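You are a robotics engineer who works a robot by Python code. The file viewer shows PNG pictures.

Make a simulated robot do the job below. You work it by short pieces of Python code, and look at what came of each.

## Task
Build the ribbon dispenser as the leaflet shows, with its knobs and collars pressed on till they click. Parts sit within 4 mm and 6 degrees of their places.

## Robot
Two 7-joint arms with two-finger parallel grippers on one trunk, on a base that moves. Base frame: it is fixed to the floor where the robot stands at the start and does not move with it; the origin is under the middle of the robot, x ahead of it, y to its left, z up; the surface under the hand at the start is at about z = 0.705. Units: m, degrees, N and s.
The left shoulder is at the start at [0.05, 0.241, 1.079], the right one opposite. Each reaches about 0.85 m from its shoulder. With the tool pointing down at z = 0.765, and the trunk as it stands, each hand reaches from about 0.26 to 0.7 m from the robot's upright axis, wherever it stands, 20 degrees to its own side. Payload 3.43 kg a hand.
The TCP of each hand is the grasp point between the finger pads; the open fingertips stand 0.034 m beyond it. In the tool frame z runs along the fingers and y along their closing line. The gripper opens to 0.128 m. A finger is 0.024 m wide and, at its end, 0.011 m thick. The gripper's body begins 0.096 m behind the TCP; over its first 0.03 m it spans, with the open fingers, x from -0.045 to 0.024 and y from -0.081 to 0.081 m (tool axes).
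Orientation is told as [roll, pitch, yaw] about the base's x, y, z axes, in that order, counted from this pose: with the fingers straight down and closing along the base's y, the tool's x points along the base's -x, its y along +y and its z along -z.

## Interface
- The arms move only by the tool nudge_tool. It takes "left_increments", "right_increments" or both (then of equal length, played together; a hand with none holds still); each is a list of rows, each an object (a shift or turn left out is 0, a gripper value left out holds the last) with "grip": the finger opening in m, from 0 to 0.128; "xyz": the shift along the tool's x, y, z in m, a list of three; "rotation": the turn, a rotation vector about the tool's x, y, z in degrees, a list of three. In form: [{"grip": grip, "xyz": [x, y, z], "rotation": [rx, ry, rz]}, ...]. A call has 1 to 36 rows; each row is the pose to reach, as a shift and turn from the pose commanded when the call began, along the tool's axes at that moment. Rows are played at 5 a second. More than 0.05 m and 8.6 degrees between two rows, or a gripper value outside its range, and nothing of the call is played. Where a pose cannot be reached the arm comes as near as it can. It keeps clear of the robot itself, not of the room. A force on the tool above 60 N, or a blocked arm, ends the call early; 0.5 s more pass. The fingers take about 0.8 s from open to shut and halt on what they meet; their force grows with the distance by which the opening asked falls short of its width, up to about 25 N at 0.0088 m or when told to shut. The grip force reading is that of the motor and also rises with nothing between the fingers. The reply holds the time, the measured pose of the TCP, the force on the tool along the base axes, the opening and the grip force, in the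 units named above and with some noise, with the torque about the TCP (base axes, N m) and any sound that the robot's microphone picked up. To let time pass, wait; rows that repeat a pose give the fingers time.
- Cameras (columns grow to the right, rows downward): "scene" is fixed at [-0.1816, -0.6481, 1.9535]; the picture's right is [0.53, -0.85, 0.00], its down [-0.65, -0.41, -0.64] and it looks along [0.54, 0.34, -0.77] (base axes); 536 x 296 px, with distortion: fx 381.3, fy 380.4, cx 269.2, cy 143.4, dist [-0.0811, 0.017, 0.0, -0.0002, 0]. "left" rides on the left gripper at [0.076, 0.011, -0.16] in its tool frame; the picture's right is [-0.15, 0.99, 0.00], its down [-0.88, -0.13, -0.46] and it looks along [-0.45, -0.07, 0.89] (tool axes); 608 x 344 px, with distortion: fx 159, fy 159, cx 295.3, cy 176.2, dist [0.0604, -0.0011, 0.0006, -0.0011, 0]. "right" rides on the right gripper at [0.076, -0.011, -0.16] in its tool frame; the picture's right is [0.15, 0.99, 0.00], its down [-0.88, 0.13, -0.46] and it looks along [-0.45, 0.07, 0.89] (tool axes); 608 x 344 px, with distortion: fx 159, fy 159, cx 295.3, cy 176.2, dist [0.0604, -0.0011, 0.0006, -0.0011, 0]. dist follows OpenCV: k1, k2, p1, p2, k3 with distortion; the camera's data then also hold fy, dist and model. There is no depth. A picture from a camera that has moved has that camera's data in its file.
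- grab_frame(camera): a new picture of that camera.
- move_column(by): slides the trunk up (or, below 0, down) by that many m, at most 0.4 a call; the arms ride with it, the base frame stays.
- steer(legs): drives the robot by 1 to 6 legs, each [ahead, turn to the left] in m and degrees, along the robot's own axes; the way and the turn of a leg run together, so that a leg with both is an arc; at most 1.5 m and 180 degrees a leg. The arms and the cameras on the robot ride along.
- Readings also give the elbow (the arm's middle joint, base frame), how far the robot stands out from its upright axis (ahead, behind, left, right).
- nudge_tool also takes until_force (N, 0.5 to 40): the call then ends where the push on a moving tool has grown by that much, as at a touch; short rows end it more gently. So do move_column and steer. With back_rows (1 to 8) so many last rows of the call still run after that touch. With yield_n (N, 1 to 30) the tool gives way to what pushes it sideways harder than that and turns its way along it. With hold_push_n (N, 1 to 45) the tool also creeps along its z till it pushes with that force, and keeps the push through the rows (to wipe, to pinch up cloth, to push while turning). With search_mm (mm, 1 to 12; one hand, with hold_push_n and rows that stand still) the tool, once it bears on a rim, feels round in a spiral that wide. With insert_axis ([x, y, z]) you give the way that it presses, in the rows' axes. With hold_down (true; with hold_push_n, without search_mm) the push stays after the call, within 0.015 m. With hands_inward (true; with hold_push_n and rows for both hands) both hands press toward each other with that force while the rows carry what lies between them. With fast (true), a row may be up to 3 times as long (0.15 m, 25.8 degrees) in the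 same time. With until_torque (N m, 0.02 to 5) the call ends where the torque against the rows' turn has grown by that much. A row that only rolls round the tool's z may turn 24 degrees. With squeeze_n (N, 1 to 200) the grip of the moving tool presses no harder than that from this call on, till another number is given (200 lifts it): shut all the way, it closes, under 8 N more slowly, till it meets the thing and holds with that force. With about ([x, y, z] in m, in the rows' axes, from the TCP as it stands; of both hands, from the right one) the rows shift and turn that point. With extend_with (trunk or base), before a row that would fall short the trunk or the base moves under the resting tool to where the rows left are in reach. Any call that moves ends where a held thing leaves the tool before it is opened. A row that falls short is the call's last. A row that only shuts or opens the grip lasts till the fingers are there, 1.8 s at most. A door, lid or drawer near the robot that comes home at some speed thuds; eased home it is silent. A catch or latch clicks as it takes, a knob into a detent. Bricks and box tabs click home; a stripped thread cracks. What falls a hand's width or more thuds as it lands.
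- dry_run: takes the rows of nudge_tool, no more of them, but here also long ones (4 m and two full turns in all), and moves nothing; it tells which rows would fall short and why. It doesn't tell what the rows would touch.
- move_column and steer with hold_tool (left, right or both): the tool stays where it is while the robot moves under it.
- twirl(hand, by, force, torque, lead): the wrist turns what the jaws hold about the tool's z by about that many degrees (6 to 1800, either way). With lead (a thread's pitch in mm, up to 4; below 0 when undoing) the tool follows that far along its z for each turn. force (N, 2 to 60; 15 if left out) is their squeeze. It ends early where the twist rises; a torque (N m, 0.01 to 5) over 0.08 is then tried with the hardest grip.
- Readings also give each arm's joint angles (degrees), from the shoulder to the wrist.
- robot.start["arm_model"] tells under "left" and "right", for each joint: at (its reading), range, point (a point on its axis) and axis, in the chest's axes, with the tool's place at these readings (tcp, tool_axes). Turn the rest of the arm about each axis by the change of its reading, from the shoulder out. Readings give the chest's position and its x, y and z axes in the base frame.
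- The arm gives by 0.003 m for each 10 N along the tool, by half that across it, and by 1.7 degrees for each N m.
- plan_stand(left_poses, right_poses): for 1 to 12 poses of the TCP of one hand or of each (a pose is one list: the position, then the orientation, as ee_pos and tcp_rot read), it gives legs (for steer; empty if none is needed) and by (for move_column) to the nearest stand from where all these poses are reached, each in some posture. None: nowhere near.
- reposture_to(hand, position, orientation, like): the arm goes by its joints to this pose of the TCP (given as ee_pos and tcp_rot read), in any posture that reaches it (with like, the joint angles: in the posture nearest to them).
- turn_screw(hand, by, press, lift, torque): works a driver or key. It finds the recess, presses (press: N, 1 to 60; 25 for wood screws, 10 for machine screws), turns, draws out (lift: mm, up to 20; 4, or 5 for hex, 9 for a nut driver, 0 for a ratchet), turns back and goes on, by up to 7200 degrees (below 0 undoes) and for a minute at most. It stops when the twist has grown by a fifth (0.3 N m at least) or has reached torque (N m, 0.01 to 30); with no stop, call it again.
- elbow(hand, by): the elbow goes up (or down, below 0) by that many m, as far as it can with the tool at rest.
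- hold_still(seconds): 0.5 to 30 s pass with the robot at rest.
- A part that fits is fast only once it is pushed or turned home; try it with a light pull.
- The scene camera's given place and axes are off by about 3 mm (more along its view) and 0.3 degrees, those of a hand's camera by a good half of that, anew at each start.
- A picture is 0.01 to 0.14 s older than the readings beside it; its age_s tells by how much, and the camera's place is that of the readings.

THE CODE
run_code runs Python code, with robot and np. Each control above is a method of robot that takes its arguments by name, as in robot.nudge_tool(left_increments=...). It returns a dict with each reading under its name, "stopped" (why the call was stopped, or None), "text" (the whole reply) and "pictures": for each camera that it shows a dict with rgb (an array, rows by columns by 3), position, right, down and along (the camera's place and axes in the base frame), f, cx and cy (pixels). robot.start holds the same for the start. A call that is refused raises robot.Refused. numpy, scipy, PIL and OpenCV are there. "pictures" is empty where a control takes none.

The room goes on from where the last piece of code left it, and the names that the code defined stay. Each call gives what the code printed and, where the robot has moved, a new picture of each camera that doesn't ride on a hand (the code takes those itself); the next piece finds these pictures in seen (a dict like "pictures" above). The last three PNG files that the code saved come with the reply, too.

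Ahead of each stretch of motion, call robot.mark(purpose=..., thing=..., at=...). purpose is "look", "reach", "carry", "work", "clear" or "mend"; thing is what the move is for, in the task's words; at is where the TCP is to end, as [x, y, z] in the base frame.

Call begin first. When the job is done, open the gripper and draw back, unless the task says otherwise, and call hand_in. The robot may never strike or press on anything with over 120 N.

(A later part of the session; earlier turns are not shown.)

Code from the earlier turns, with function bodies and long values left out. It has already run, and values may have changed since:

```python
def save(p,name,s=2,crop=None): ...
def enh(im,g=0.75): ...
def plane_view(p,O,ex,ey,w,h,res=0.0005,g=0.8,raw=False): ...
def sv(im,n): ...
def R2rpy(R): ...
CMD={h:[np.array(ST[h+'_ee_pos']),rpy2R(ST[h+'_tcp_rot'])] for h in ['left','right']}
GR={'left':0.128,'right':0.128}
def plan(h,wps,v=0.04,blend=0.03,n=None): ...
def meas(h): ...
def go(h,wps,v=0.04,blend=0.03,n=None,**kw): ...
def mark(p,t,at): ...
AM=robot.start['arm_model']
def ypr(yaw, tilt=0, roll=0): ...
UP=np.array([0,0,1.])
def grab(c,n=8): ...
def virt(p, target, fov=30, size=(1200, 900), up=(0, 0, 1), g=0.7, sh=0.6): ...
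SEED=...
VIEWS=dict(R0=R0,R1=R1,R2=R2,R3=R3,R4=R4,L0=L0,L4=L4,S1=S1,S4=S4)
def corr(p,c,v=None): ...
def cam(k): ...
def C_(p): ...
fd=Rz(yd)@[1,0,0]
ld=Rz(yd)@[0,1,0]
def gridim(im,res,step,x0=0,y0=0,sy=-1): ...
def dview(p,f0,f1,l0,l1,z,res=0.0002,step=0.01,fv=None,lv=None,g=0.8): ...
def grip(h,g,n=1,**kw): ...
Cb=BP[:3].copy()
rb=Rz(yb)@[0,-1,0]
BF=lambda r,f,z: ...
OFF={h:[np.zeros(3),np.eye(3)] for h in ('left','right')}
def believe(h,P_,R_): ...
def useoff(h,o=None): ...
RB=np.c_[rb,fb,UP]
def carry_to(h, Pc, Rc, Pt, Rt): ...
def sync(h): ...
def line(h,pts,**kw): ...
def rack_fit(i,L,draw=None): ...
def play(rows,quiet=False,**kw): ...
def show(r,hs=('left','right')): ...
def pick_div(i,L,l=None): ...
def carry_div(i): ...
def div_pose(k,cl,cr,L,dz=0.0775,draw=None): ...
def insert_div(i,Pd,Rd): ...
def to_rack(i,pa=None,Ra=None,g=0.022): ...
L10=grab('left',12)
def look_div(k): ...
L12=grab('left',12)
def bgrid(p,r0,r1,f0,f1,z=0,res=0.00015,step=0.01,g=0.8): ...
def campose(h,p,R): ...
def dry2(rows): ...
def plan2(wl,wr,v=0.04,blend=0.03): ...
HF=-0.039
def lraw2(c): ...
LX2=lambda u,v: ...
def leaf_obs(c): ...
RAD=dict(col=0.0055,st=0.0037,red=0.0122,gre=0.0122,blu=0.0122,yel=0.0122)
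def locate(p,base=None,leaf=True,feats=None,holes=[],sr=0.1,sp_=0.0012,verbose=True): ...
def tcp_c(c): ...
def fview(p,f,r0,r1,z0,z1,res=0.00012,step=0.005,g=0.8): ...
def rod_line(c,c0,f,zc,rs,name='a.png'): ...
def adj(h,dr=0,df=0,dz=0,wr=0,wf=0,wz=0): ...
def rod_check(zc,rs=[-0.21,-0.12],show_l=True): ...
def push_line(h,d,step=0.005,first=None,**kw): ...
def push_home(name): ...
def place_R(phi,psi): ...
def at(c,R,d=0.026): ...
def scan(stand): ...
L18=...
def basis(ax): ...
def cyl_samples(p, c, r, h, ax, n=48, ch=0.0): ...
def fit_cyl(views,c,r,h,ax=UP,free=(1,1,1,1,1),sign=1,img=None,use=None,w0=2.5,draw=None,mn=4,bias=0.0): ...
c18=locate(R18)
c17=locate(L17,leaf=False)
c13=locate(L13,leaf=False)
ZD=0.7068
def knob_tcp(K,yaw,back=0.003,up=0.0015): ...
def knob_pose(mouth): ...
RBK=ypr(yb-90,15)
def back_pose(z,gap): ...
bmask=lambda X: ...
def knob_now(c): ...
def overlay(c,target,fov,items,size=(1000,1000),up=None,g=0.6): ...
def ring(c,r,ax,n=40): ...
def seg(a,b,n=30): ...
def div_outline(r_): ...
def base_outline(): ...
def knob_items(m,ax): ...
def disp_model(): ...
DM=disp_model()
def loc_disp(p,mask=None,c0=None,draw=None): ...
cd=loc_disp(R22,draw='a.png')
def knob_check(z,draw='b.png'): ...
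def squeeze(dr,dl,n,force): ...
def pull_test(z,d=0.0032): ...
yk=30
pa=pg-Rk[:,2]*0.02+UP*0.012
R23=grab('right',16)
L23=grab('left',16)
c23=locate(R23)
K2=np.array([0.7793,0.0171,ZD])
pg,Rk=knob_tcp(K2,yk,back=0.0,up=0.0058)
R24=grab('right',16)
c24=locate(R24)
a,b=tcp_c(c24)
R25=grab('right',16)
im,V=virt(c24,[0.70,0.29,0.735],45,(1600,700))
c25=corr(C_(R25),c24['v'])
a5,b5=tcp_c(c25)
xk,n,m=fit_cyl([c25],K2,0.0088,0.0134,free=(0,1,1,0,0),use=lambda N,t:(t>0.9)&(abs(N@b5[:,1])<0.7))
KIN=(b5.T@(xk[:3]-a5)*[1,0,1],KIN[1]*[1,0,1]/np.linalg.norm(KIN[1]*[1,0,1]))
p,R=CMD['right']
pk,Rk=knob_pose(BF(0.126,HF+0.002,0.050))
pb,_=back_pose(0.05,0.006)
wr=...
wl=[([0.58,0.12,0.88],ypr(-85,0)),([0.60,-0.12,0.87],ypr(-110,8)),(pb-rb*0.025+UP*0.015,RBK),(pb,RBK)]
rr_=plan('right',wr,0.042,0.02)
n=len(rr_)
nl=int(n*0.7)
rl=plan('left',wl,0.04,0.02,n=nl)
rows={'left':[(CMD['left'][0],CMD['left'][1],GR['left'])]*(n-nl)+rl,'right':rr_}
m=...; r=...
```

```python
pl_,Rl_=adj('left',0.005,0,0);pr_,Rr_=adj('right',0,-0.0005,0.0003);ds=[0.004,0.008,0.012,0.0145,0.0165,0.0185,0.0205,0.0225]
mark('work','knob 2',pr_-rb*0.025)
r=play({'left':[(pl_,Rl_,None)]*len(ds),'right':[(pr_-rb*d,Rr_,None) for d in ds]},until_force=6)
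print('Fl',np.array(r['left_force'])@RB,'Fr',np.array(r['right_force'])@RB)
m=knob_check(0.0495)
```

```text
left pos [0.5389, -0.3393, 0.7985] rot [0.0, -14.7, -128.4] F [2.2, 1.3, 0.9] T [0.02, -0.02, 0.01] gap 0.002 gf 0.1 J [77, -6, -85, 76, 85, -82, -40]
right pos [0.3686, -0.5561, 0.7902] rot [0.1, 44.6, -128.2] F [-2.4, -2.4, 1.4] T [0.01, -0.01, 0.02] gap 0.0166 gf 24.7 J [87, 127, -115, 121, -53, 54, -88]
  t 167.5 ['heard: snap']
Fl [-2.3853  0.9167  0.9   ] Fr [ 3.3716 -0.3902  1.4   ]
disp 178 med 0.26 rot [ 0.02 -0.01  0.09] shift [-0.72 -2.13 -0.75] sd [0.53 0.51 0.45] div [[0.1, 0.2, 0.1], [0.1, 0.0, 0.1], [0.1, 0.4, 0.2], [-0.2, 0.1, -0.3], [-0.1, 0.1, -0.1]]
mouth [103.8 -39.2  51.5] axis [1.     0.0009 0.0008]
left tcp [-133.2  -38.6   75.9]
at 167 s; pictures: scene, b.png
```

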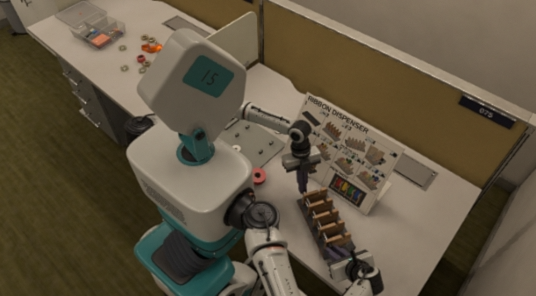

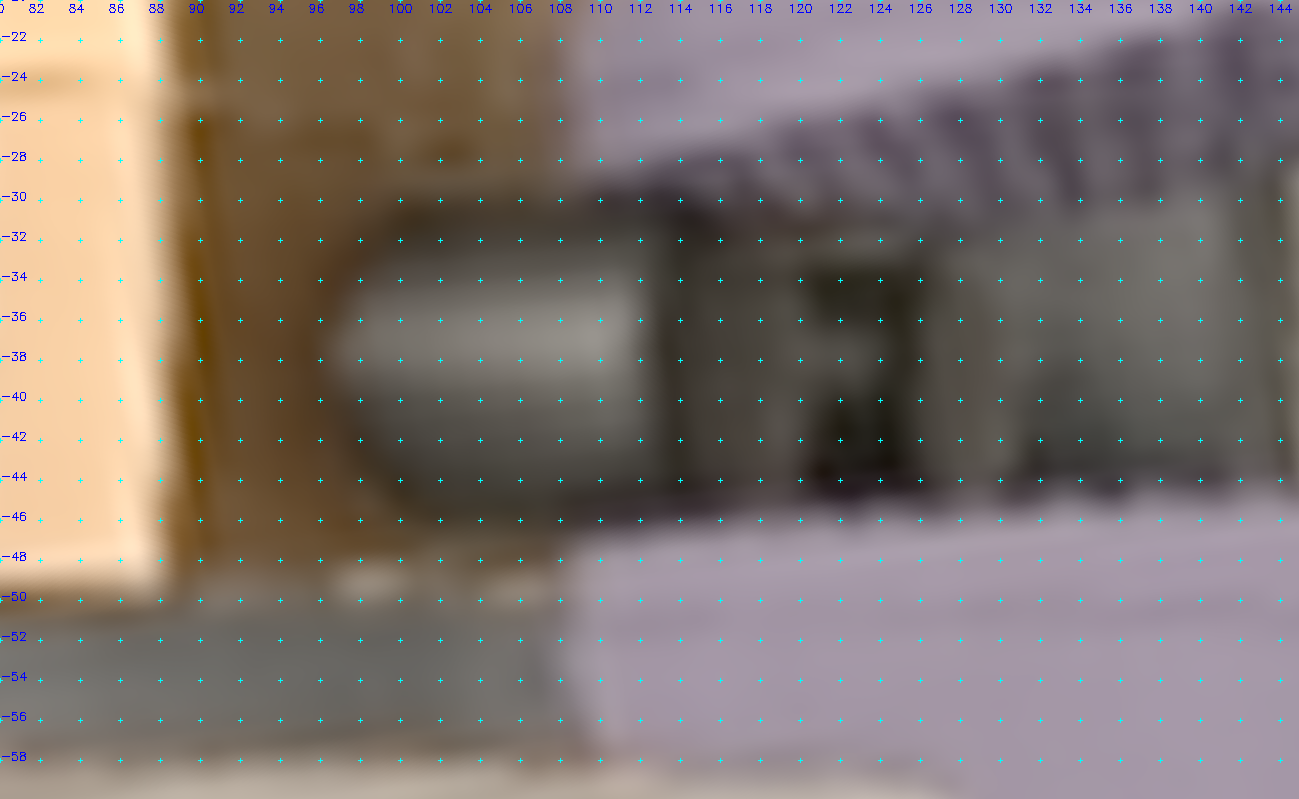

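```python
pl_,Rl_=CMD['left'];pr_,Rr_=CMD['right'];home=pr_+rb*0.0008;d=0.0055
mark('work','knob 2',home+rb*d)
r=play({'left':[(pl_-rb*min(0.005*(k+1),0.02),Rl_,None) for k in range(6)],'right':[(q,Rr_,None) for q in (home,home+rb*d/3,home+rb*d*2/3,home+rb*d,home+rb*d,home+rb*d)]})
print('Fr',(np.array(r['right_force'])@RB).round(1))
m=knob_check(0.0495)
sv(overlay(cd,BF(0.0,0,0.04),70,[(DM[0]@RB.T+Cb,(255,0,0))],(1300,900)),'a.png')
```

```text
left pos [0.5505, -0.3233, 0.8006] rot [-0.1, -14.9, -128.4] F [0.0, 0.4, -0.2] T [0.01, -0.05, 0.0] gap 0.002 gf 0.0 J [77, -3, -85, 78, 86, -82, -42]
right pos [0.3645, -0.5598, 0.7911] rot [0.2, 44.8, -128.1] F [1.1, 1.4, 3.0] T [0.11, -0.06, 0.08] gap 0.0166 gf 25.5 J [88, 128, -115, 120, -53, 55, -90]
  t 168.8 []
Fr [-1.8 -0.   3. ]
disp 147 med 0.34 rot [-0.01  0.   -0.01] shift [-1.23 -2.1  -0.6 ] sd [0.54 0.54 0.52] div [[-0.2, 0.1, -0.3], [0.3, 0.1, 0.5], [0.2, 0.4, 0.5], [0.2, 0.2, 0.3], [0.2, 0.4, -1.2]]
mouth [108.1 -39.4  51.4] axis [ 1.      0.0016 -0.0049]
left tcp [-152.   -39.2   76.5]
at 169 s; pictures: scene, b.png, a.png
```

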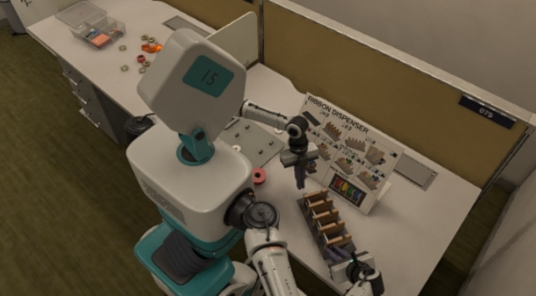

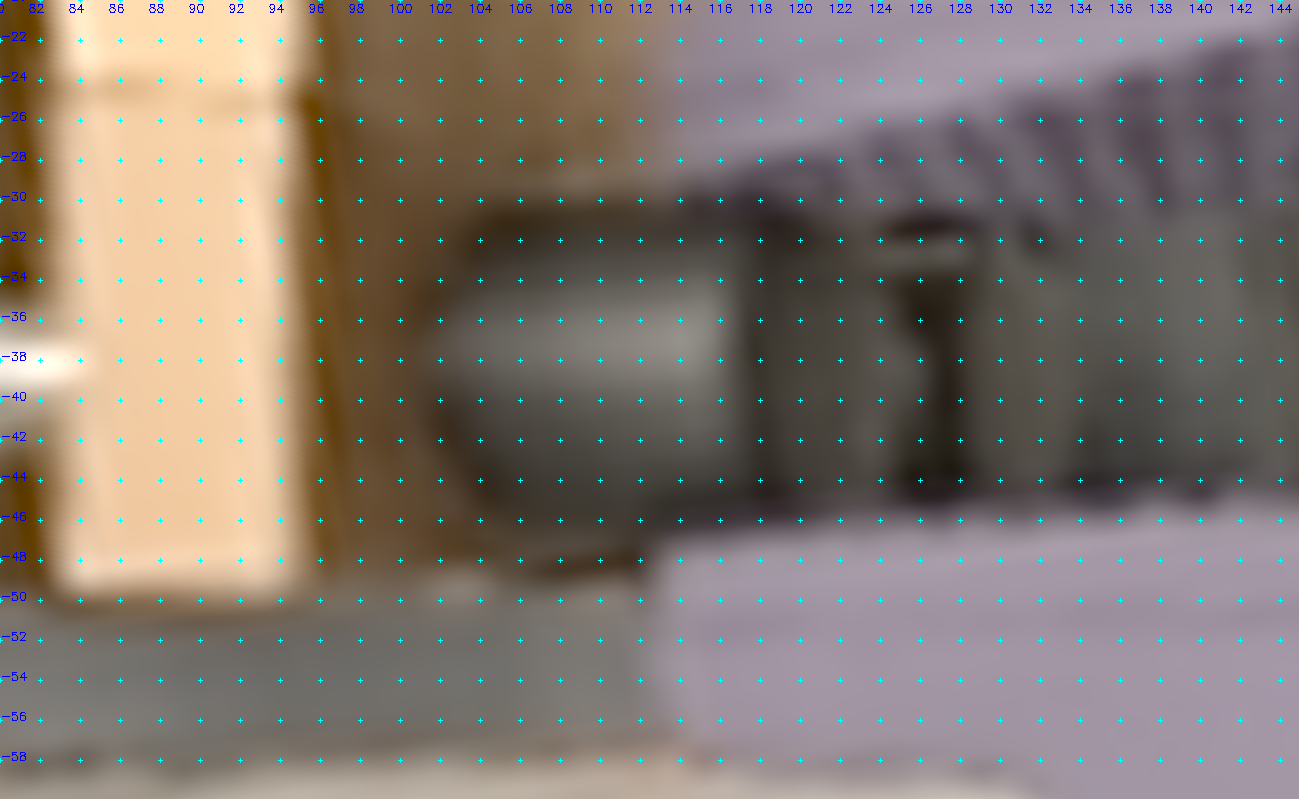

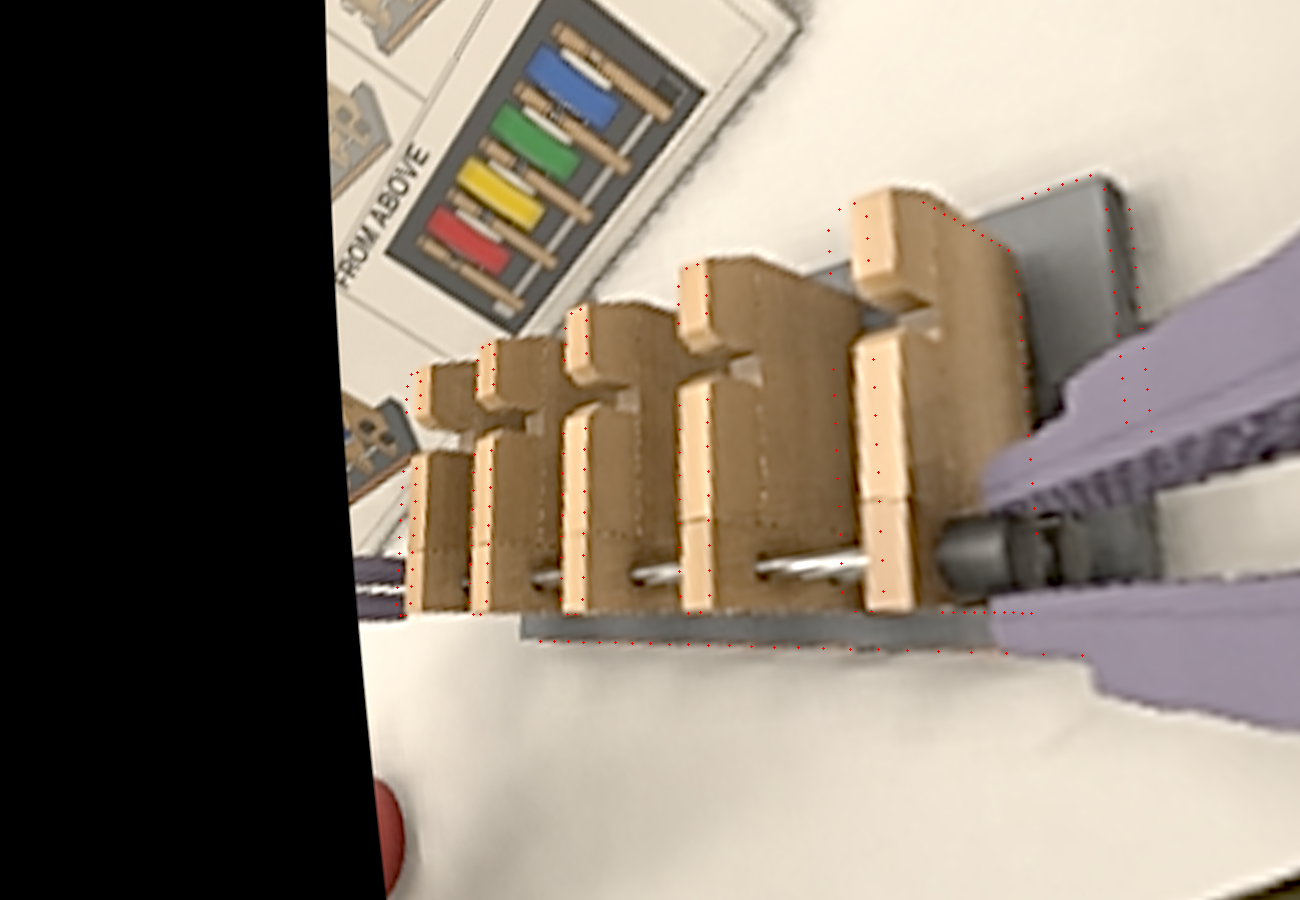

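```python
pr_,Rr_=CMD['right'];q=home-rb*0.0012+UP*0.0005
mark('clear','knob 2',q+rb*0.03+UP*0.035)
r=play({'right':[((pr_+q)/2,Rr_,0.0),(q,Rr_,0.0),(q,Rr_,0.0),(q,Rr_,0.032)]})
r=go('right',[(q+rb*0.03+UP*0.035,Rr_)],v=0.03)
Rr=grab('right',16);cd=loc_disp(Rr)
sv(overlay(cd,BF(0.03,0,0.04),60,[(DM[0]@RB.T+Cb,(255,0,0))],(1400,900)),'a.png')
L26=grab('left',12);cl=locate(L26);im,V=virt(cl,BF(-0.11,-0.02,0.04),45,(1000,800));sv(im,'b.png')
```

```text
right pos [0.3686, -0.5554, 0.7901] rot [0.2, 45.0, -128.0] F [0.2, -0.5, 0.0] T [0.0, 0.0, -0.01] gap 0.0325 gf 0.0 J [87, 127, -115, 121, -53, 54, -89]
  t 169.9 []
right pos [0.3516, -0.5794, 0.826] rot [0.2, 44.8, -128.1] F [-0.8, 0.0, 0.0] T [0.02, 0.01, 0.0] gap 0.0325 gf 0.1 J [87, 132, -108, 120, -51, 63, -89]
  t 171.0 []
disp 174 med 0.18 rot [-0.01 -0.01  0.05] shift [-0.5  -1.41 -0.99] sd [0.6  0.59 0.57] div [[0.0, 0.1, 0.0], [-0.0, 0.0, -0.0], [-0.0, 0.1, -0.0], [-0.1, 0.1, -0.1], [-0.2, -0.0, 0.1]]
locate left 111 ['col2'] base pts 0 med 0.24 rot [-0.03 -0.04 -0.06] shift (r,f,z) [ 1.8  -0.18  0.12]
at 171 s; pictures: scene, a.png, b.png
```

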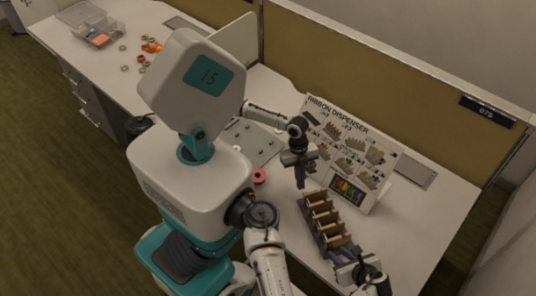

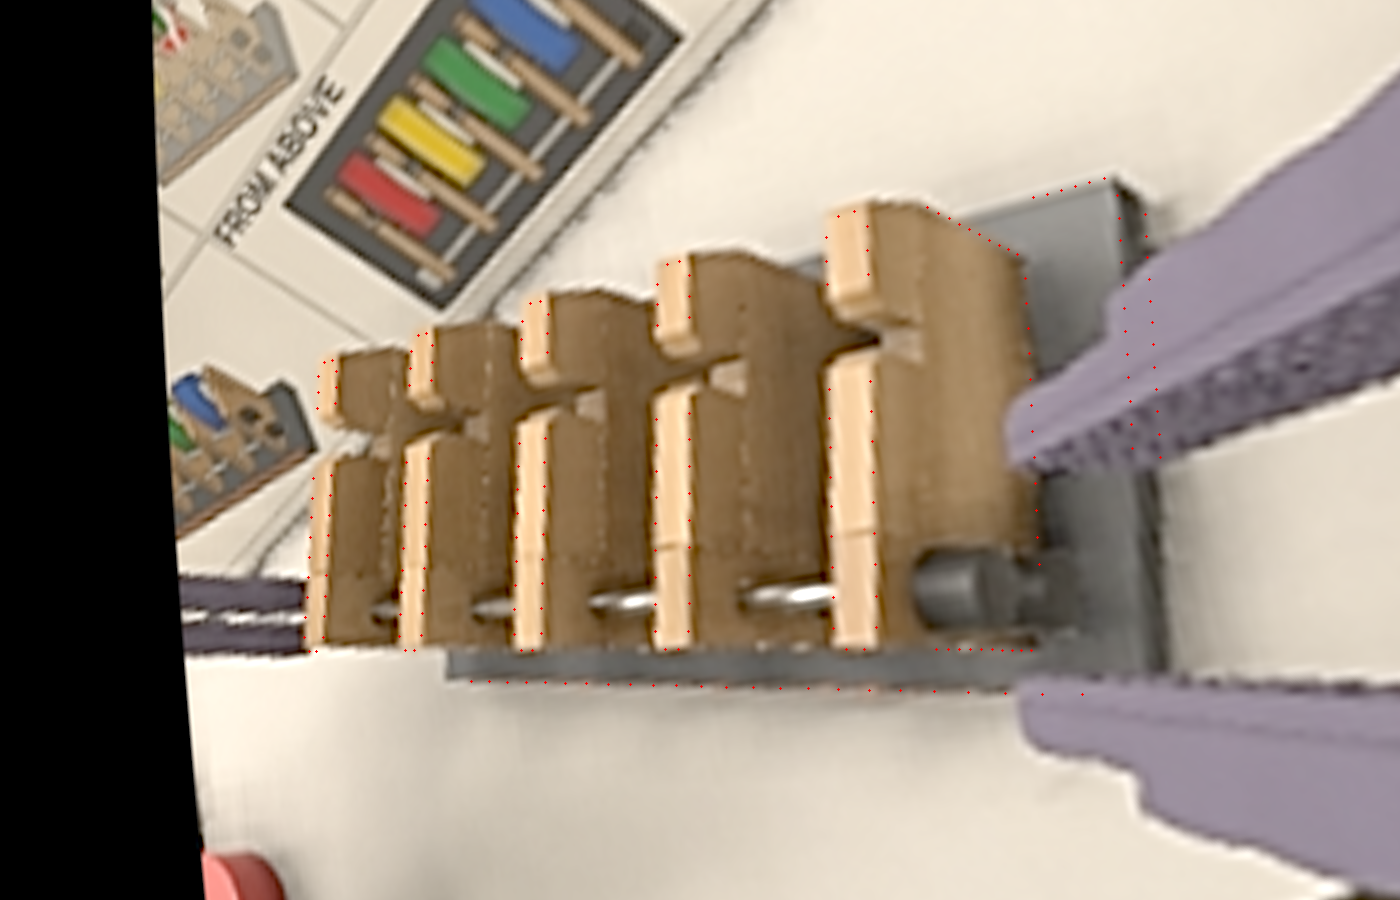

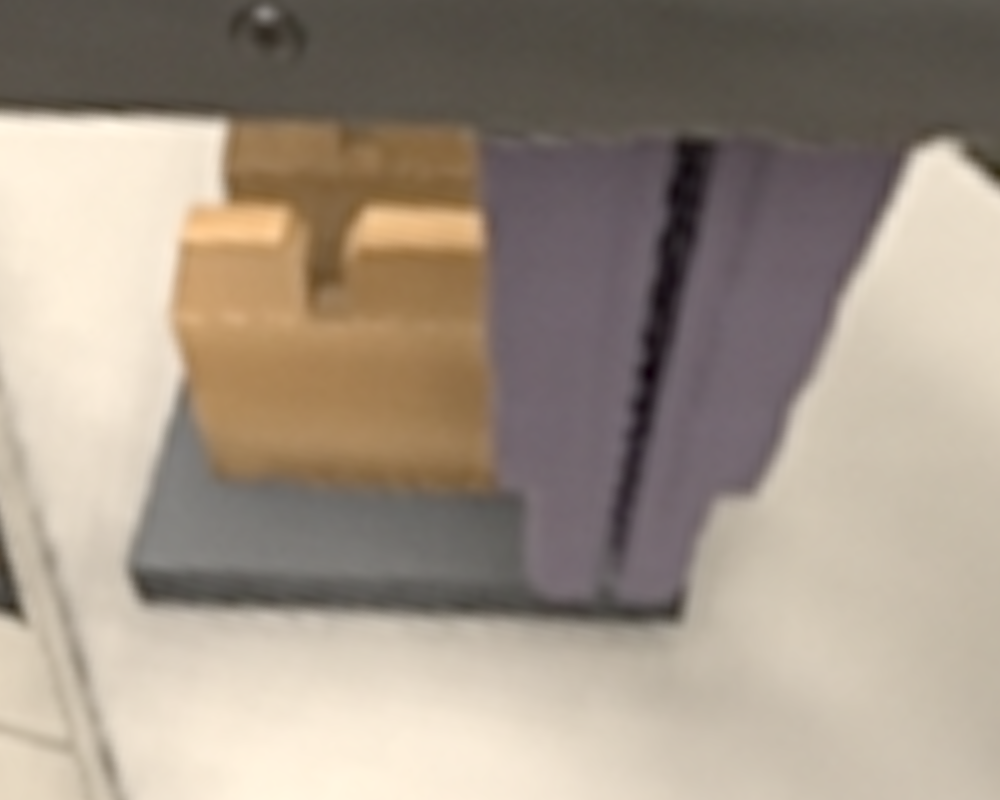

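```python
c23L=locate(L23,leaf=False);c18L=locate(L18,leaf=False);c10=locate(L10,leaf=False);c12=locate(L12,leaf=False)
SPN={1:[0.5053,0.108],2:[0.633,0.305],3:[0.827,0.29],4:[0.89,0.215]}
SV={1:[c13,c17,c18L,cam('R0'),cam('L0')],2:[c23L,c12,c10,cam('L6'),cam('L5')],3:[c23L,c10,c24,cam('L6')],4:[c23L,cam('R2'),cam('L5'),c18]}
rowsim=[]
for k in SPN:
    rowsim.append(np.hstack([dview(c,(np.r_[SPN[k],0]@fd)-0.03,(np.r_[SPN[k],0]@fd)+0.03,(np.r_[SPN[k],0]@ld)-0.03,(np.r_[SPN[k],0]@ld)+0.03,0.757,0.0002,0.01,g=0.5)[:299,:299] for c in (SV[k]+SV[k])[:5]]))
sv(np.vstack(rowsim),'a.png')
def side(c,xy,z0=0.70,z1=0.775,res=0.0001,g=0.5):
    d=np.r_[xy,0]-c['position']*[1,1,0];d/=np.linalg.norm(d);e=np.cross(d,UP)
    return gridim(plane_view(c,np.r_[xy,z1]-e*0.03,e,-UP,0.06,z1-z0,res,g),res,0.005,-0.03,z1)
sv(np.hstack([side(c24,SPN[2]),side(c23,SPN[2]),side(c24,SPN[3])]),'b.png')
```

```text
locate left 6 ['st2', 'st3', 'col3', 'green', 'blue', 'yellow'] base pts 0 med 0.32 rot [-0.01  0.06 -0.04] shift (r,f,z) [0.59 0.53 0.08]
locate left 5 ['col1', 'st1', 'col3', 'col4', 'green'] base pts 0 med 0.44 rot [-0.04 -0.05  0.14] shift (r,f,z) [0.14 0.81 0.42]
locate left 5 ['col1', 'st1', 'st2', 'st3', 'col4'] base pts 0 med 0.31 rot [ 0.03  0.   -0.06] shift (r,f,z) [ 0.37 -0.32  0.74]
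locate left 6 ['col1', 'st1', 'st2', 'st3', 'col3', 'col4'] base pts 0 med 0.28 rot [ 0.03 -0.08  0.08] shift (r,f,z) [ 0.06 -0.37  0.55]
at 171 s; pictures: a.png, b.png
```

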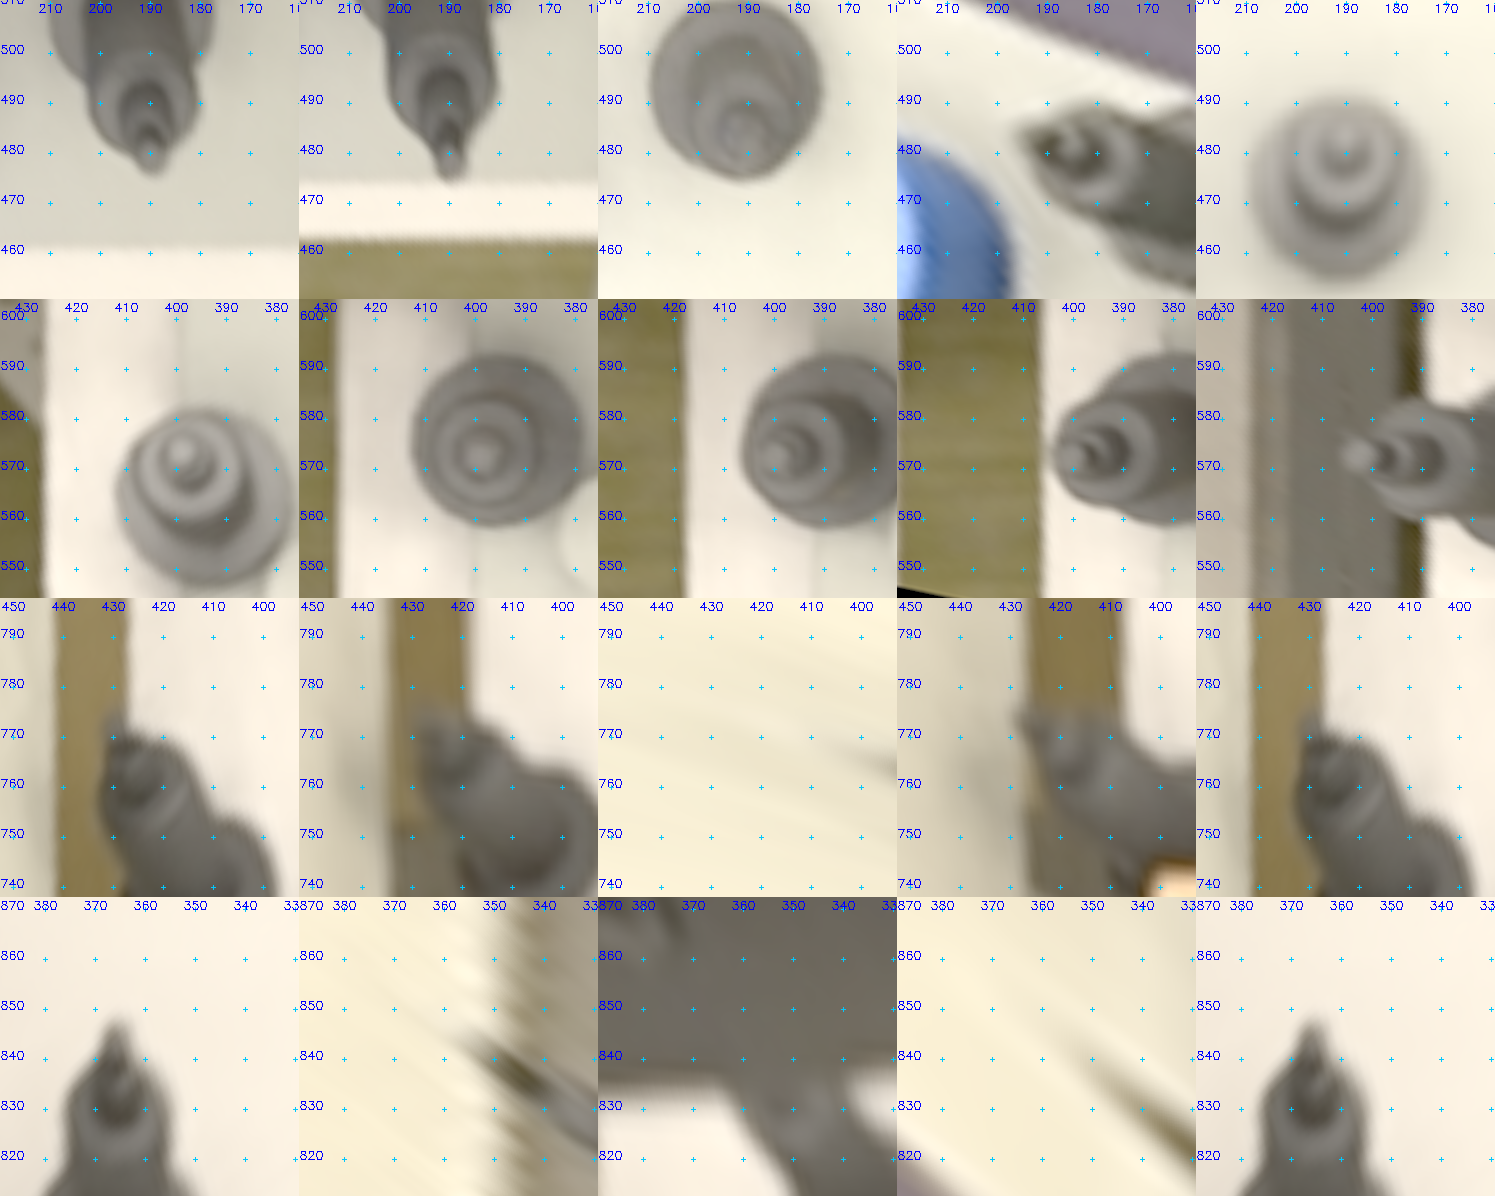

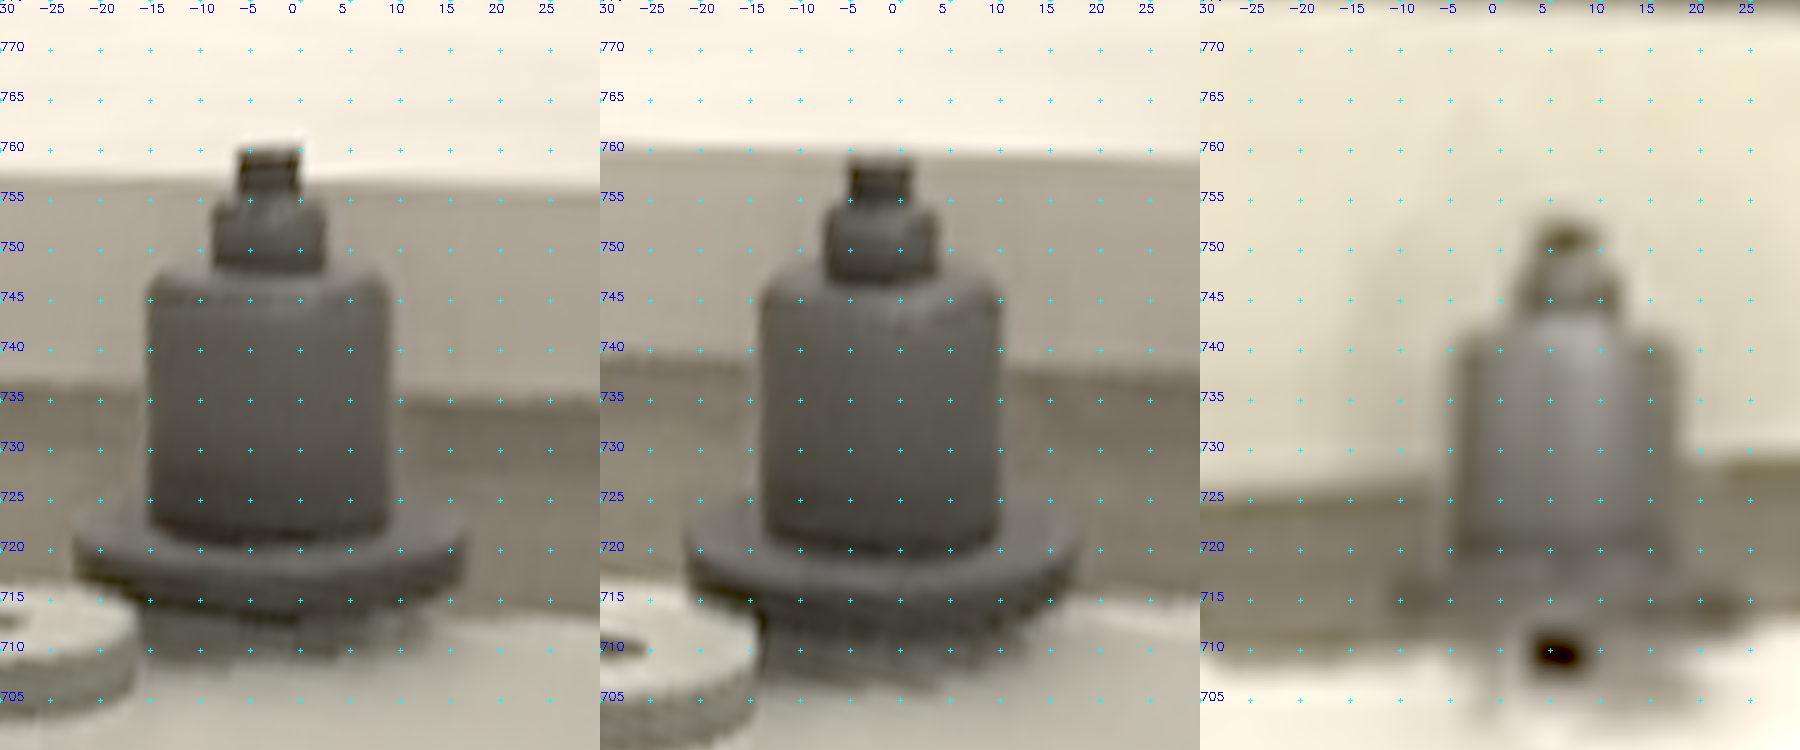

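```python
import inspect
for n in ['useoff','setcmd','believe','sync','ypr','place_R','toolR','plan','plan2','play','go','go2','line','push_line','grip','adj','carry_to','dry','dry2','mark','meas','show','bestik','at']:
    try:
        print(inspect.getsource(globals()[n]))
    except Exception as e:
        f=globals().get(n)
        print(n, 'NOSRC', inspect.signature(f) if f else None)
```

```text
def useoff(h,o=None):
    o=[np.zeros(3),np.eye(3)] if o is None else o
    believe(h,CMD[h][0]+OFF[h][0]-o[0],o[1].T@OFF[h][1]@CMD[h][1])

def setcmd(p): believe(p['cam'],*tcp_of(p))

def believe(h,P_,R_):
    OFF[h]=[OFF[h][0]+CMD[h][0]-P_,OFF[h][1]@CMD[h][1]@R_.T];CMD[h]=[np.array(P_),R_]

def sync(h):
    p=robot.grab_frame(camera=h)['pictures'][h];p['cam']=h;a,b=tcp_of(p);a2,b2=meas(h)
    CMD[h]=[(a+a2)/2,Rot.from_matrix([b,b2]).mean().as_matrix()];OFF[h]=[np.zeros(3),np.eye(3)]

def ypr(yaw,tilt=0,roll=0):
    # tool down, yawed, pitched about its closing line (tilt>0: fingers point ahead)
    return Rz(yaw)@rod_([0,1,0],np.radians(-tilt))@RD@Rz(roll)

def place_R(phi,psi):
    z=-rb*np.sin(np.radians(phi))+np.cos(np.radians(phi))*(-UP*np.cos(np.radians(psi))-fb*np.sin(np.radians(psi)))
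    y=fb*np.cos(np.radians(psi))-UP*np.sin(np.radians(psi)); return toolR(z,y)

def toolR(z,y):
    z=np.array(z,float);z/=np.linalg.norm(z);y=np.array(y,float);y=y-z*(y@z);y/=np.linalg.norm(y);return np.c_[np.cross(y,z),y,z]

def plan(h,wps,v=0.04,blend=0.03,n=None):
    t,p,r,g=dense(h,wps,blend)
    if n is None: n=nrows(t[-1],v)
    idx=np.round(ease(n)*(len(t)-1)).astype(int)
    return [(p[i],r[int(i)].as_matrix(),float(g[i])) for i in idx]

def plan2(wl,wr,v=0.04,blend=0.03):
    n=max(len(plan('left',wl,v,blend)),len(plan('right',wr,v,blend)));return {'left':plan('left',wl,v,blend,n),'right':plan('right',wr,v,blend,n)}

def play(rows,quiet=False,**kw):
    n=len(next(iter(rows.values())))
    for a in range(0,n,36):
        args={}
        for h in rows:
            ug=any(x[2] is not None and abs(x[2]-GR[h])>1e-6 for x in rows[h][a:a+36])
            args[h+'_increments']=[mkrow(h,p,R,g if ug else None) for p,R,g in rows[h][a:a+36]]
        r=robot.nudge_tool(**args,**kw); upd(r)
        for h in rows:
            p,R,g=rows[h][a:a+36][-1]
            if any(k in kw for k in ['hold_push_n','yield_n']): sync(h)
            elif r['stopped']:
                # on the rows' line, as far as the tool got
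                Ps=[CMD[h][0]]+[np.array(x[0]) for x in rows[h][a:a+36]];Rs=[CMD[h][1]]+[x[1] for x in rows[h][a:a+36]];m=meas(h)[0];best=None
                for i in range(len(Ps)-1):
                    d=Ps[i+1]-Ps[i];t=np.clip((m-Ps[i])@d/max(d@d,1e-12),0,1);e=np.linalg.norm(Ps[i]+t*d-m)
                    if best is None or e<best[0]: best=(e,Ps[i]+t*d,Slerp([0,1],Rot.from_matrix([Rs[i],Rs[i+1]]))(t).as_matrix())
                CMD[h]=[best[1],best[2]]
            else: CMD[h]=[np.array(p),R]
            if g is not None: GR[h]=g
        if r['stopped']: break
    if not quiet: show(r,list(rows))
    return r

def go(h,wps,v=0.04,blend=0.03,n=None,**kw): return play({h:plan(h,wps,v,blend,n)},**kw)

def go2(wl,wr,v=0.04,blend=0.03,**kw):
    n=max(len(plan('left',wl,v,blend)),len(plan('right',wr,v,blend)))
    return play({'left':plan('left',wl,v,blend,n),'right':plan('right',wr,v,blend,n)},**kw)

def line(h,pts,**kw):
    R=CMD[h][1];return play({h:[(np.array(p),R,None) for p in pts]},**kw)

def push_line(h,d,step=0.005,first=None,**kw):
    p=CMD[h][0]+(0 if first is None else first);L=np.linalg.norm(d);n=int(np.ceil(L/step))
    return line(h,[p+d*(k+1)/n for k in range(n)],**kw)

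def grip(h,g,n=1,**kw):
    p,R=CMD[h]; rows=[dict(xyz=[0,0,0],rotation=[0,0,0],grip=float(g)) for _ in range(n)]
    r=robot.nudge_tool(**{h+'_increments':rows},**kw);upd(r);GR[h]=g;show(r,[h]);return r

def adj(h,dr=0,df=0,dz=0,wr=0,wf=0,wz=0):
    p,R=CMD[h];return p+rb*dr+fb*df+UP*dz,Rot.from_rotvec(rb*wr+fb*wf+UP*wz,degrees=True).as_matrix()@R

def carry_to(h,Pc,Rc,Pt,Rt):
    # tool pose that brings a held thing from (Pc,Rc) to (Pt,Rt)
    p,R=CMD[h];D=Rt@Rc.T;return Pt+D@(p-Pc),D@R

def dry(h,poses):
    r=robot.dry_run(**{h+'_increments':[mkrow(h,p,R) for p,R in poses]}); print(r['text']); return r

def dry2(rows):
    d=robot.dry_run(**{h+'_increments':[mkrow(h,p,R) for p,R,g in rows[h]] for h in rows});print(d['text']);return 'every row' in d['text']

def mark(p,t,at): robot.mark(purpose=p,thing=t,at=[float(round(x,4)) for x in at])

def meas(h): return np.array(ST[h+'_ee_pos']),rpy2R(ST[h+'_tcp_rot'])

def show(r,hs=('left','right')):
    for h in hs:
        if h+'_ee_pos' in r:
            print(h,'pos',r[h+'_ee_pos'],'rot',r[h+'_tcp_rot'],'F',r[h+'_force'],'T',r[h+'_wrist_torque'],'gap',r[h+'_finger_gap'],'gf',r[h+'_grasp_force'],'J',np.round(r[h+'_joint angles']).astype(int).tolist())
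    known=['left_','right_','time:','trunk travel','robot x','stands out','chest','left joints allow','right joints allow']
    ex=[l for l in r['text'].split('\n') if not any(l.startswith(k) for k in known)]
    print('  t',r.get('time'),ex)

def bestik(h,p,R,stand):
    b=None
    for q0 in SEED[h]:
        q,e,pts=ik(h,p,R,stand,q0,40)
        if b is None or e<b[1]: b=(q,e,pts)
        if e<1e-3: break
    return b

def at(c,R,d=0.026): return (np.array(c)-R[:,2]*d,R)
at 171 s; pictures: none, as the robot has not moved
```

```python
ps=grab('scene',8);save(ps['rgb'],'scene_now',3)
pL=grab('left',4);save(pL['rgb'][::-1,::-1],'L_now',2.5)
pR=grab('right',4);save(pR['rgb'][::-1,::-1],'R_now',2.5)
print(CMD, OFF, GR)
```

```text
Traceback (most recent call last):
  File "code82", line 1, in <module>
    ps=grab('scene',8);save(ps['rgb'],'scene_now',3)
                       ~~~~^^^^^^^^^^^^^^^^^^^^^^^^^
  File "code1", line 10, in save
    Image.fromarray(im).save(name)
    ~~~~~~~~~~~~~~~~~~~~~~~~^^^^^^
ValueError: unknown file extension:
at 171 s; pictures: none, as the robot has not moved
```

```python
save(ps['rgb'],'scene_now.png',3)
pL=grab('left',4);save(pL['rgb'][::-1,::-1].copy(),'L_now.png',2.5)
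pR=grab('right',4);save(pR['rgb'][::-1,::-1].copy(),'R_now.png',2.5)
print(CMD, OFF, GR)
import os;print(sorted(os.listdir('.')))
```

```text
{'left': [array([ 0.5517, -0.3239,  0.7997]), array([[ 0.6   ,  0.7837, -0.1608],
       [ 0.757 , -0.6211, -0.2028],
       [-0.2588,  0.    , -0.9659]])], 'right': [array([ 0.3503, -0.5788,  0.8254]), array([[ 0.4407,  0.7837,  0.4377],
       [ 0.5561, -0.6211,  0.5522],
       [ 0.7046,  0.    , -0.7096]])]} {'left': [array([0., 0., 0.]), array([[ 1., -0.,  0.],
       [-0.,  1.,  0.],
       [ 0.,  0.,  1.]])], 'right': [array([0., 0., 0.]), array([[ 1., -0., -0.],
       [-0.,  1.,  0.],
       [-0.,  0.,  1.]])]} {'left': 0.003, 'right': 0.032}
['.link', '.mark', '.new', '.shown', 'L_now.png', 'R_now.png', 'a.png', 'b.png', 'c.png', 'l.png', 'now.json', 'pics', 'printed.txt', 'r.png', 's.png', 's2.png', 'scene_now.png']
at 171 s; pictures: scene_now.png, L_now.png, R_now.png
```

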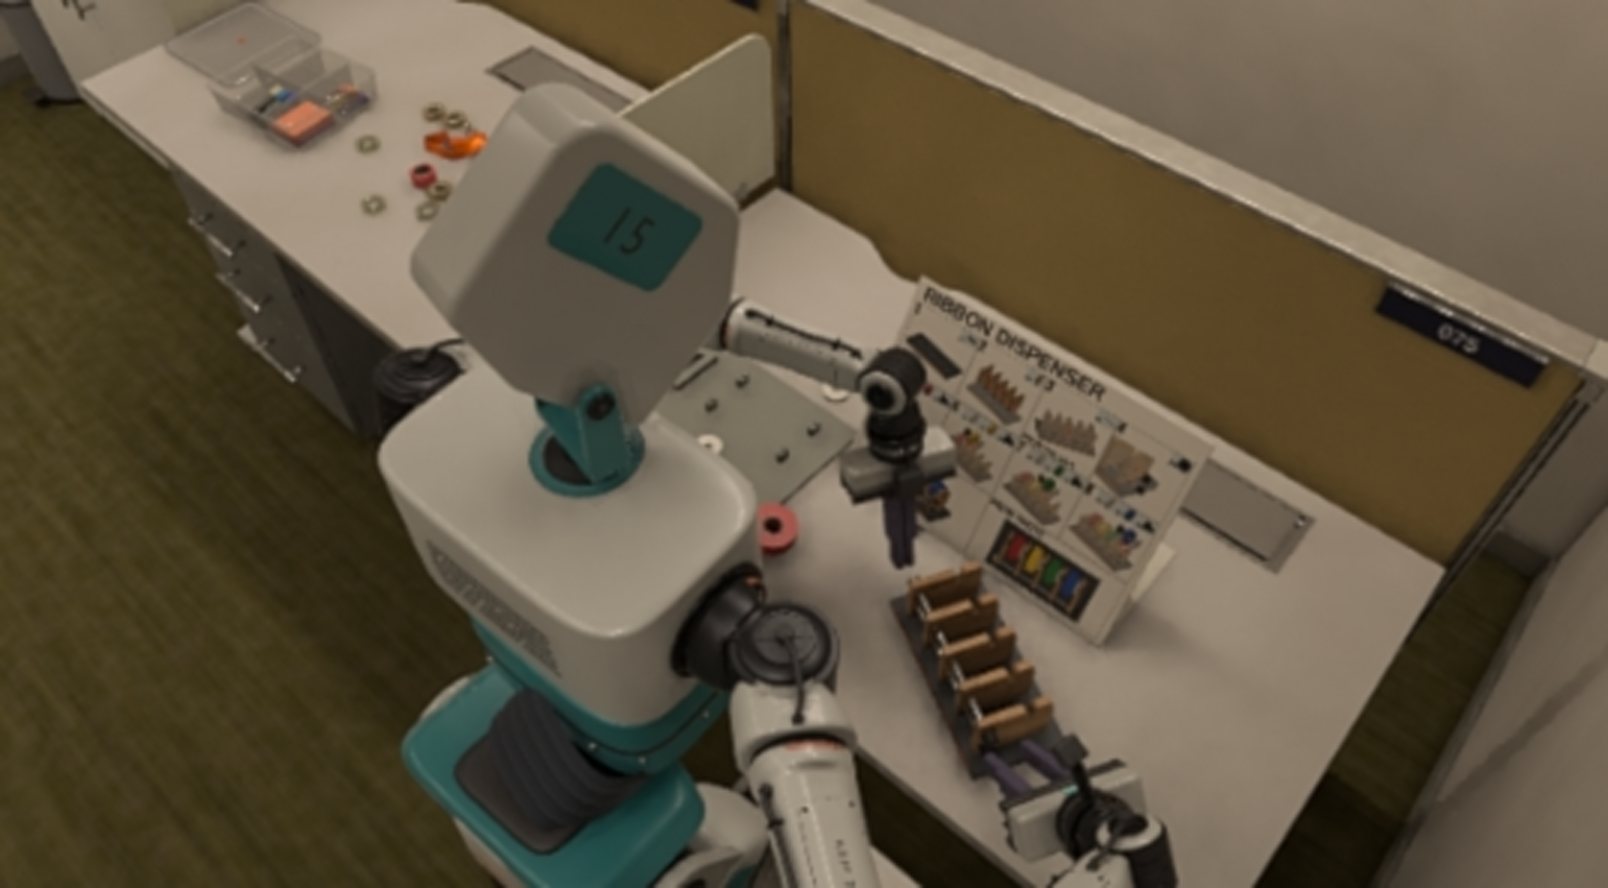

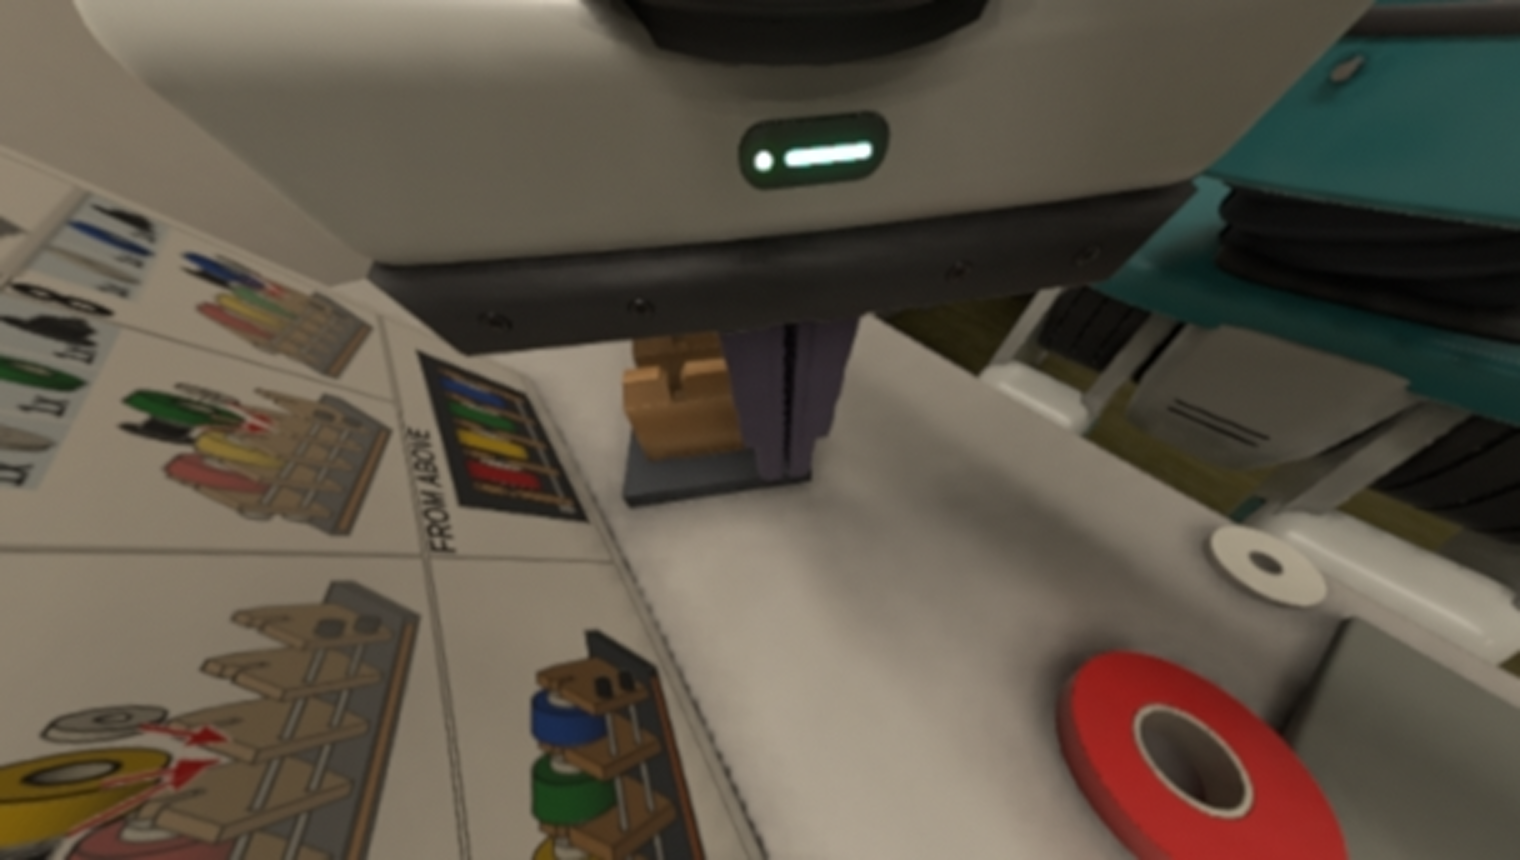

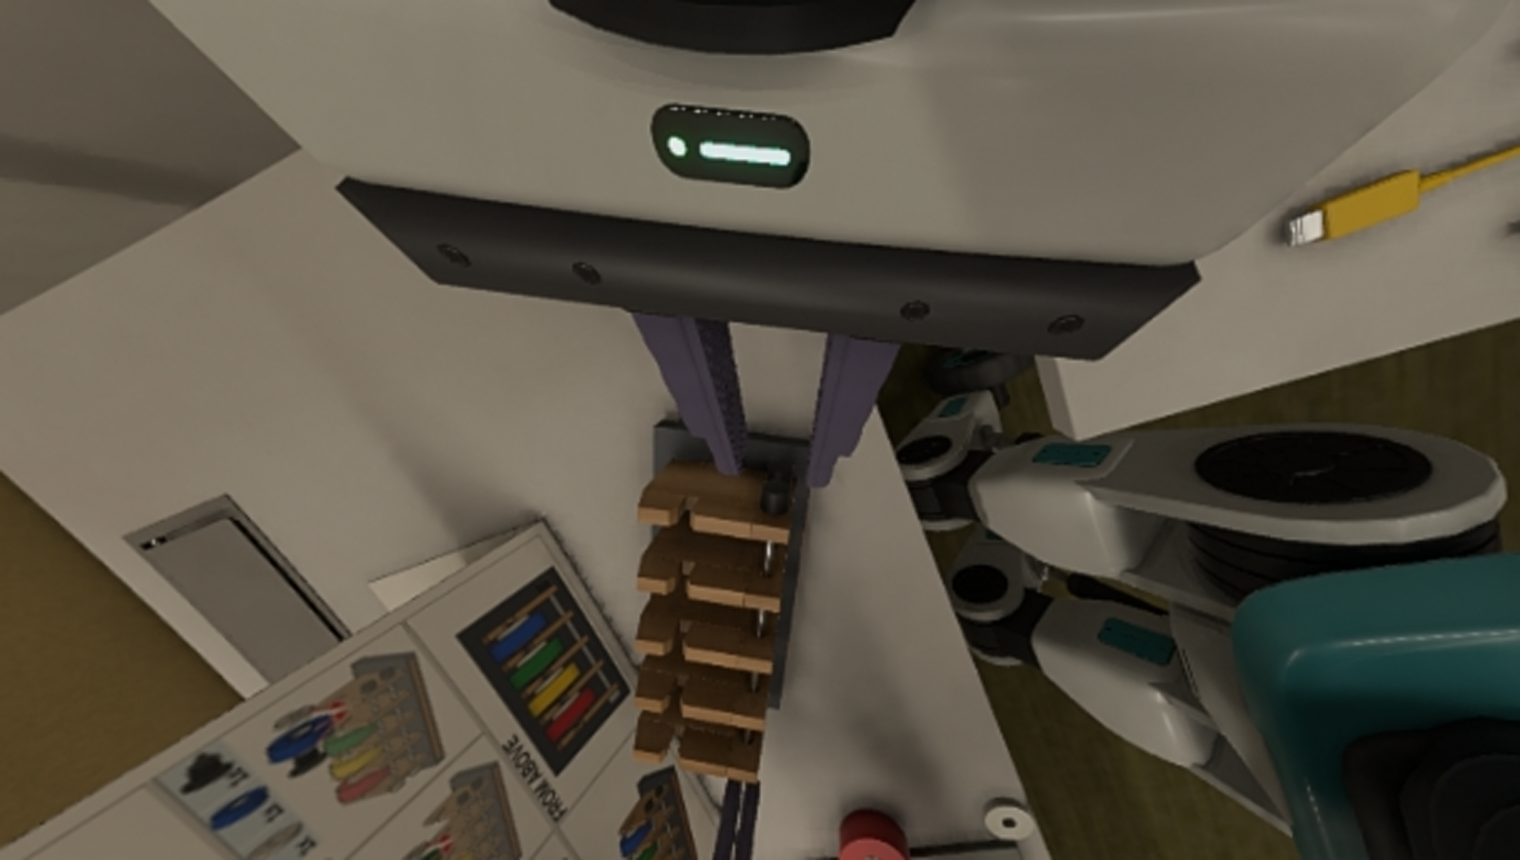

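```python
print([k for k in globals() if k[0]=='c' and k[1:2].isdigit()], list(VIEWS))
for k in ['c10','c12','c13','c17','c18L','c23L']:
    c=globals()[k];print(k,c['position'].round(3),np.round(c['along'],2))
sv(dview(c13,0.38,0.88,-0.12,0.47,0.72,res=0.0004,step=0.05),'a.png')
sv(dview(c17,0.38,0.88,-0.12,0.47,0.72,res=0.0004,step=0.05),'b.png')
print(RAD, SEED, AM['left']['range'],AM['right']['range'])
```

```text
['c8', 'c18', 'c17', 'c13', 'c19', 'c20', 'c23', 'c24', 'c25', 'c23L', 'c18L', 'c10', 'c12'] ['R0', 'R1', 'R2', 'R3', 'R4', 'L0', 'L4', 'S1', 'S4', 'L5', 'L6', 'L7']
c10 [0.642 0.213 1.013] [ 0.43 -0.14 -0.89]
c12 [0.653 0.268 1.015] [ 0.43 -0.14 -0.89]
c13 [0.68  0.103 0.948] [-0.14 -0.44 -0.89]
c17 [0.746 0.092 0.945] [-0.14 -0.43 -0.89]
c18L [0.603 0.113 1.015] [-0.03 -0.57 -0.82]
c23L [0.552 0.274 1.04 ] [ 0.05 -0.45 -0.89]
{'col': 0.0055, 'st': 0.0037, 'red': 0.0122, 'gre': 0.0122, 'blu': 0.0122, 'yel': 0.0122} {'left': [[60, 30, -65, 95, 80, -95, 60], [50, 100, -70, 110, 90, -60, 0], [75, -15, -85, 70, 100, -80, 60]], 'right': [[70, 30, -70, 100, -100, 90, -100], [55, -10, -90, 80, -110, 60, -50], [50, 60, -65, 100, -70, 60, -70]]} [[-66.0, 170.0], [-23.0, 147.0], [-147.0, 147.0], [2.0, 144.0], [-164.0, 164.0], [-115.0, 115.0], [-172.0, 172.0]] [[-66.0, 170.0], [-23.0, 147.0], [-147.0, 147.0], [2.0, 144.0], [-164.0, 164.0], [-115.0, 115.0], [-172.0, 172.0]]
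at 171 s; pictures: a.png, b.png
```

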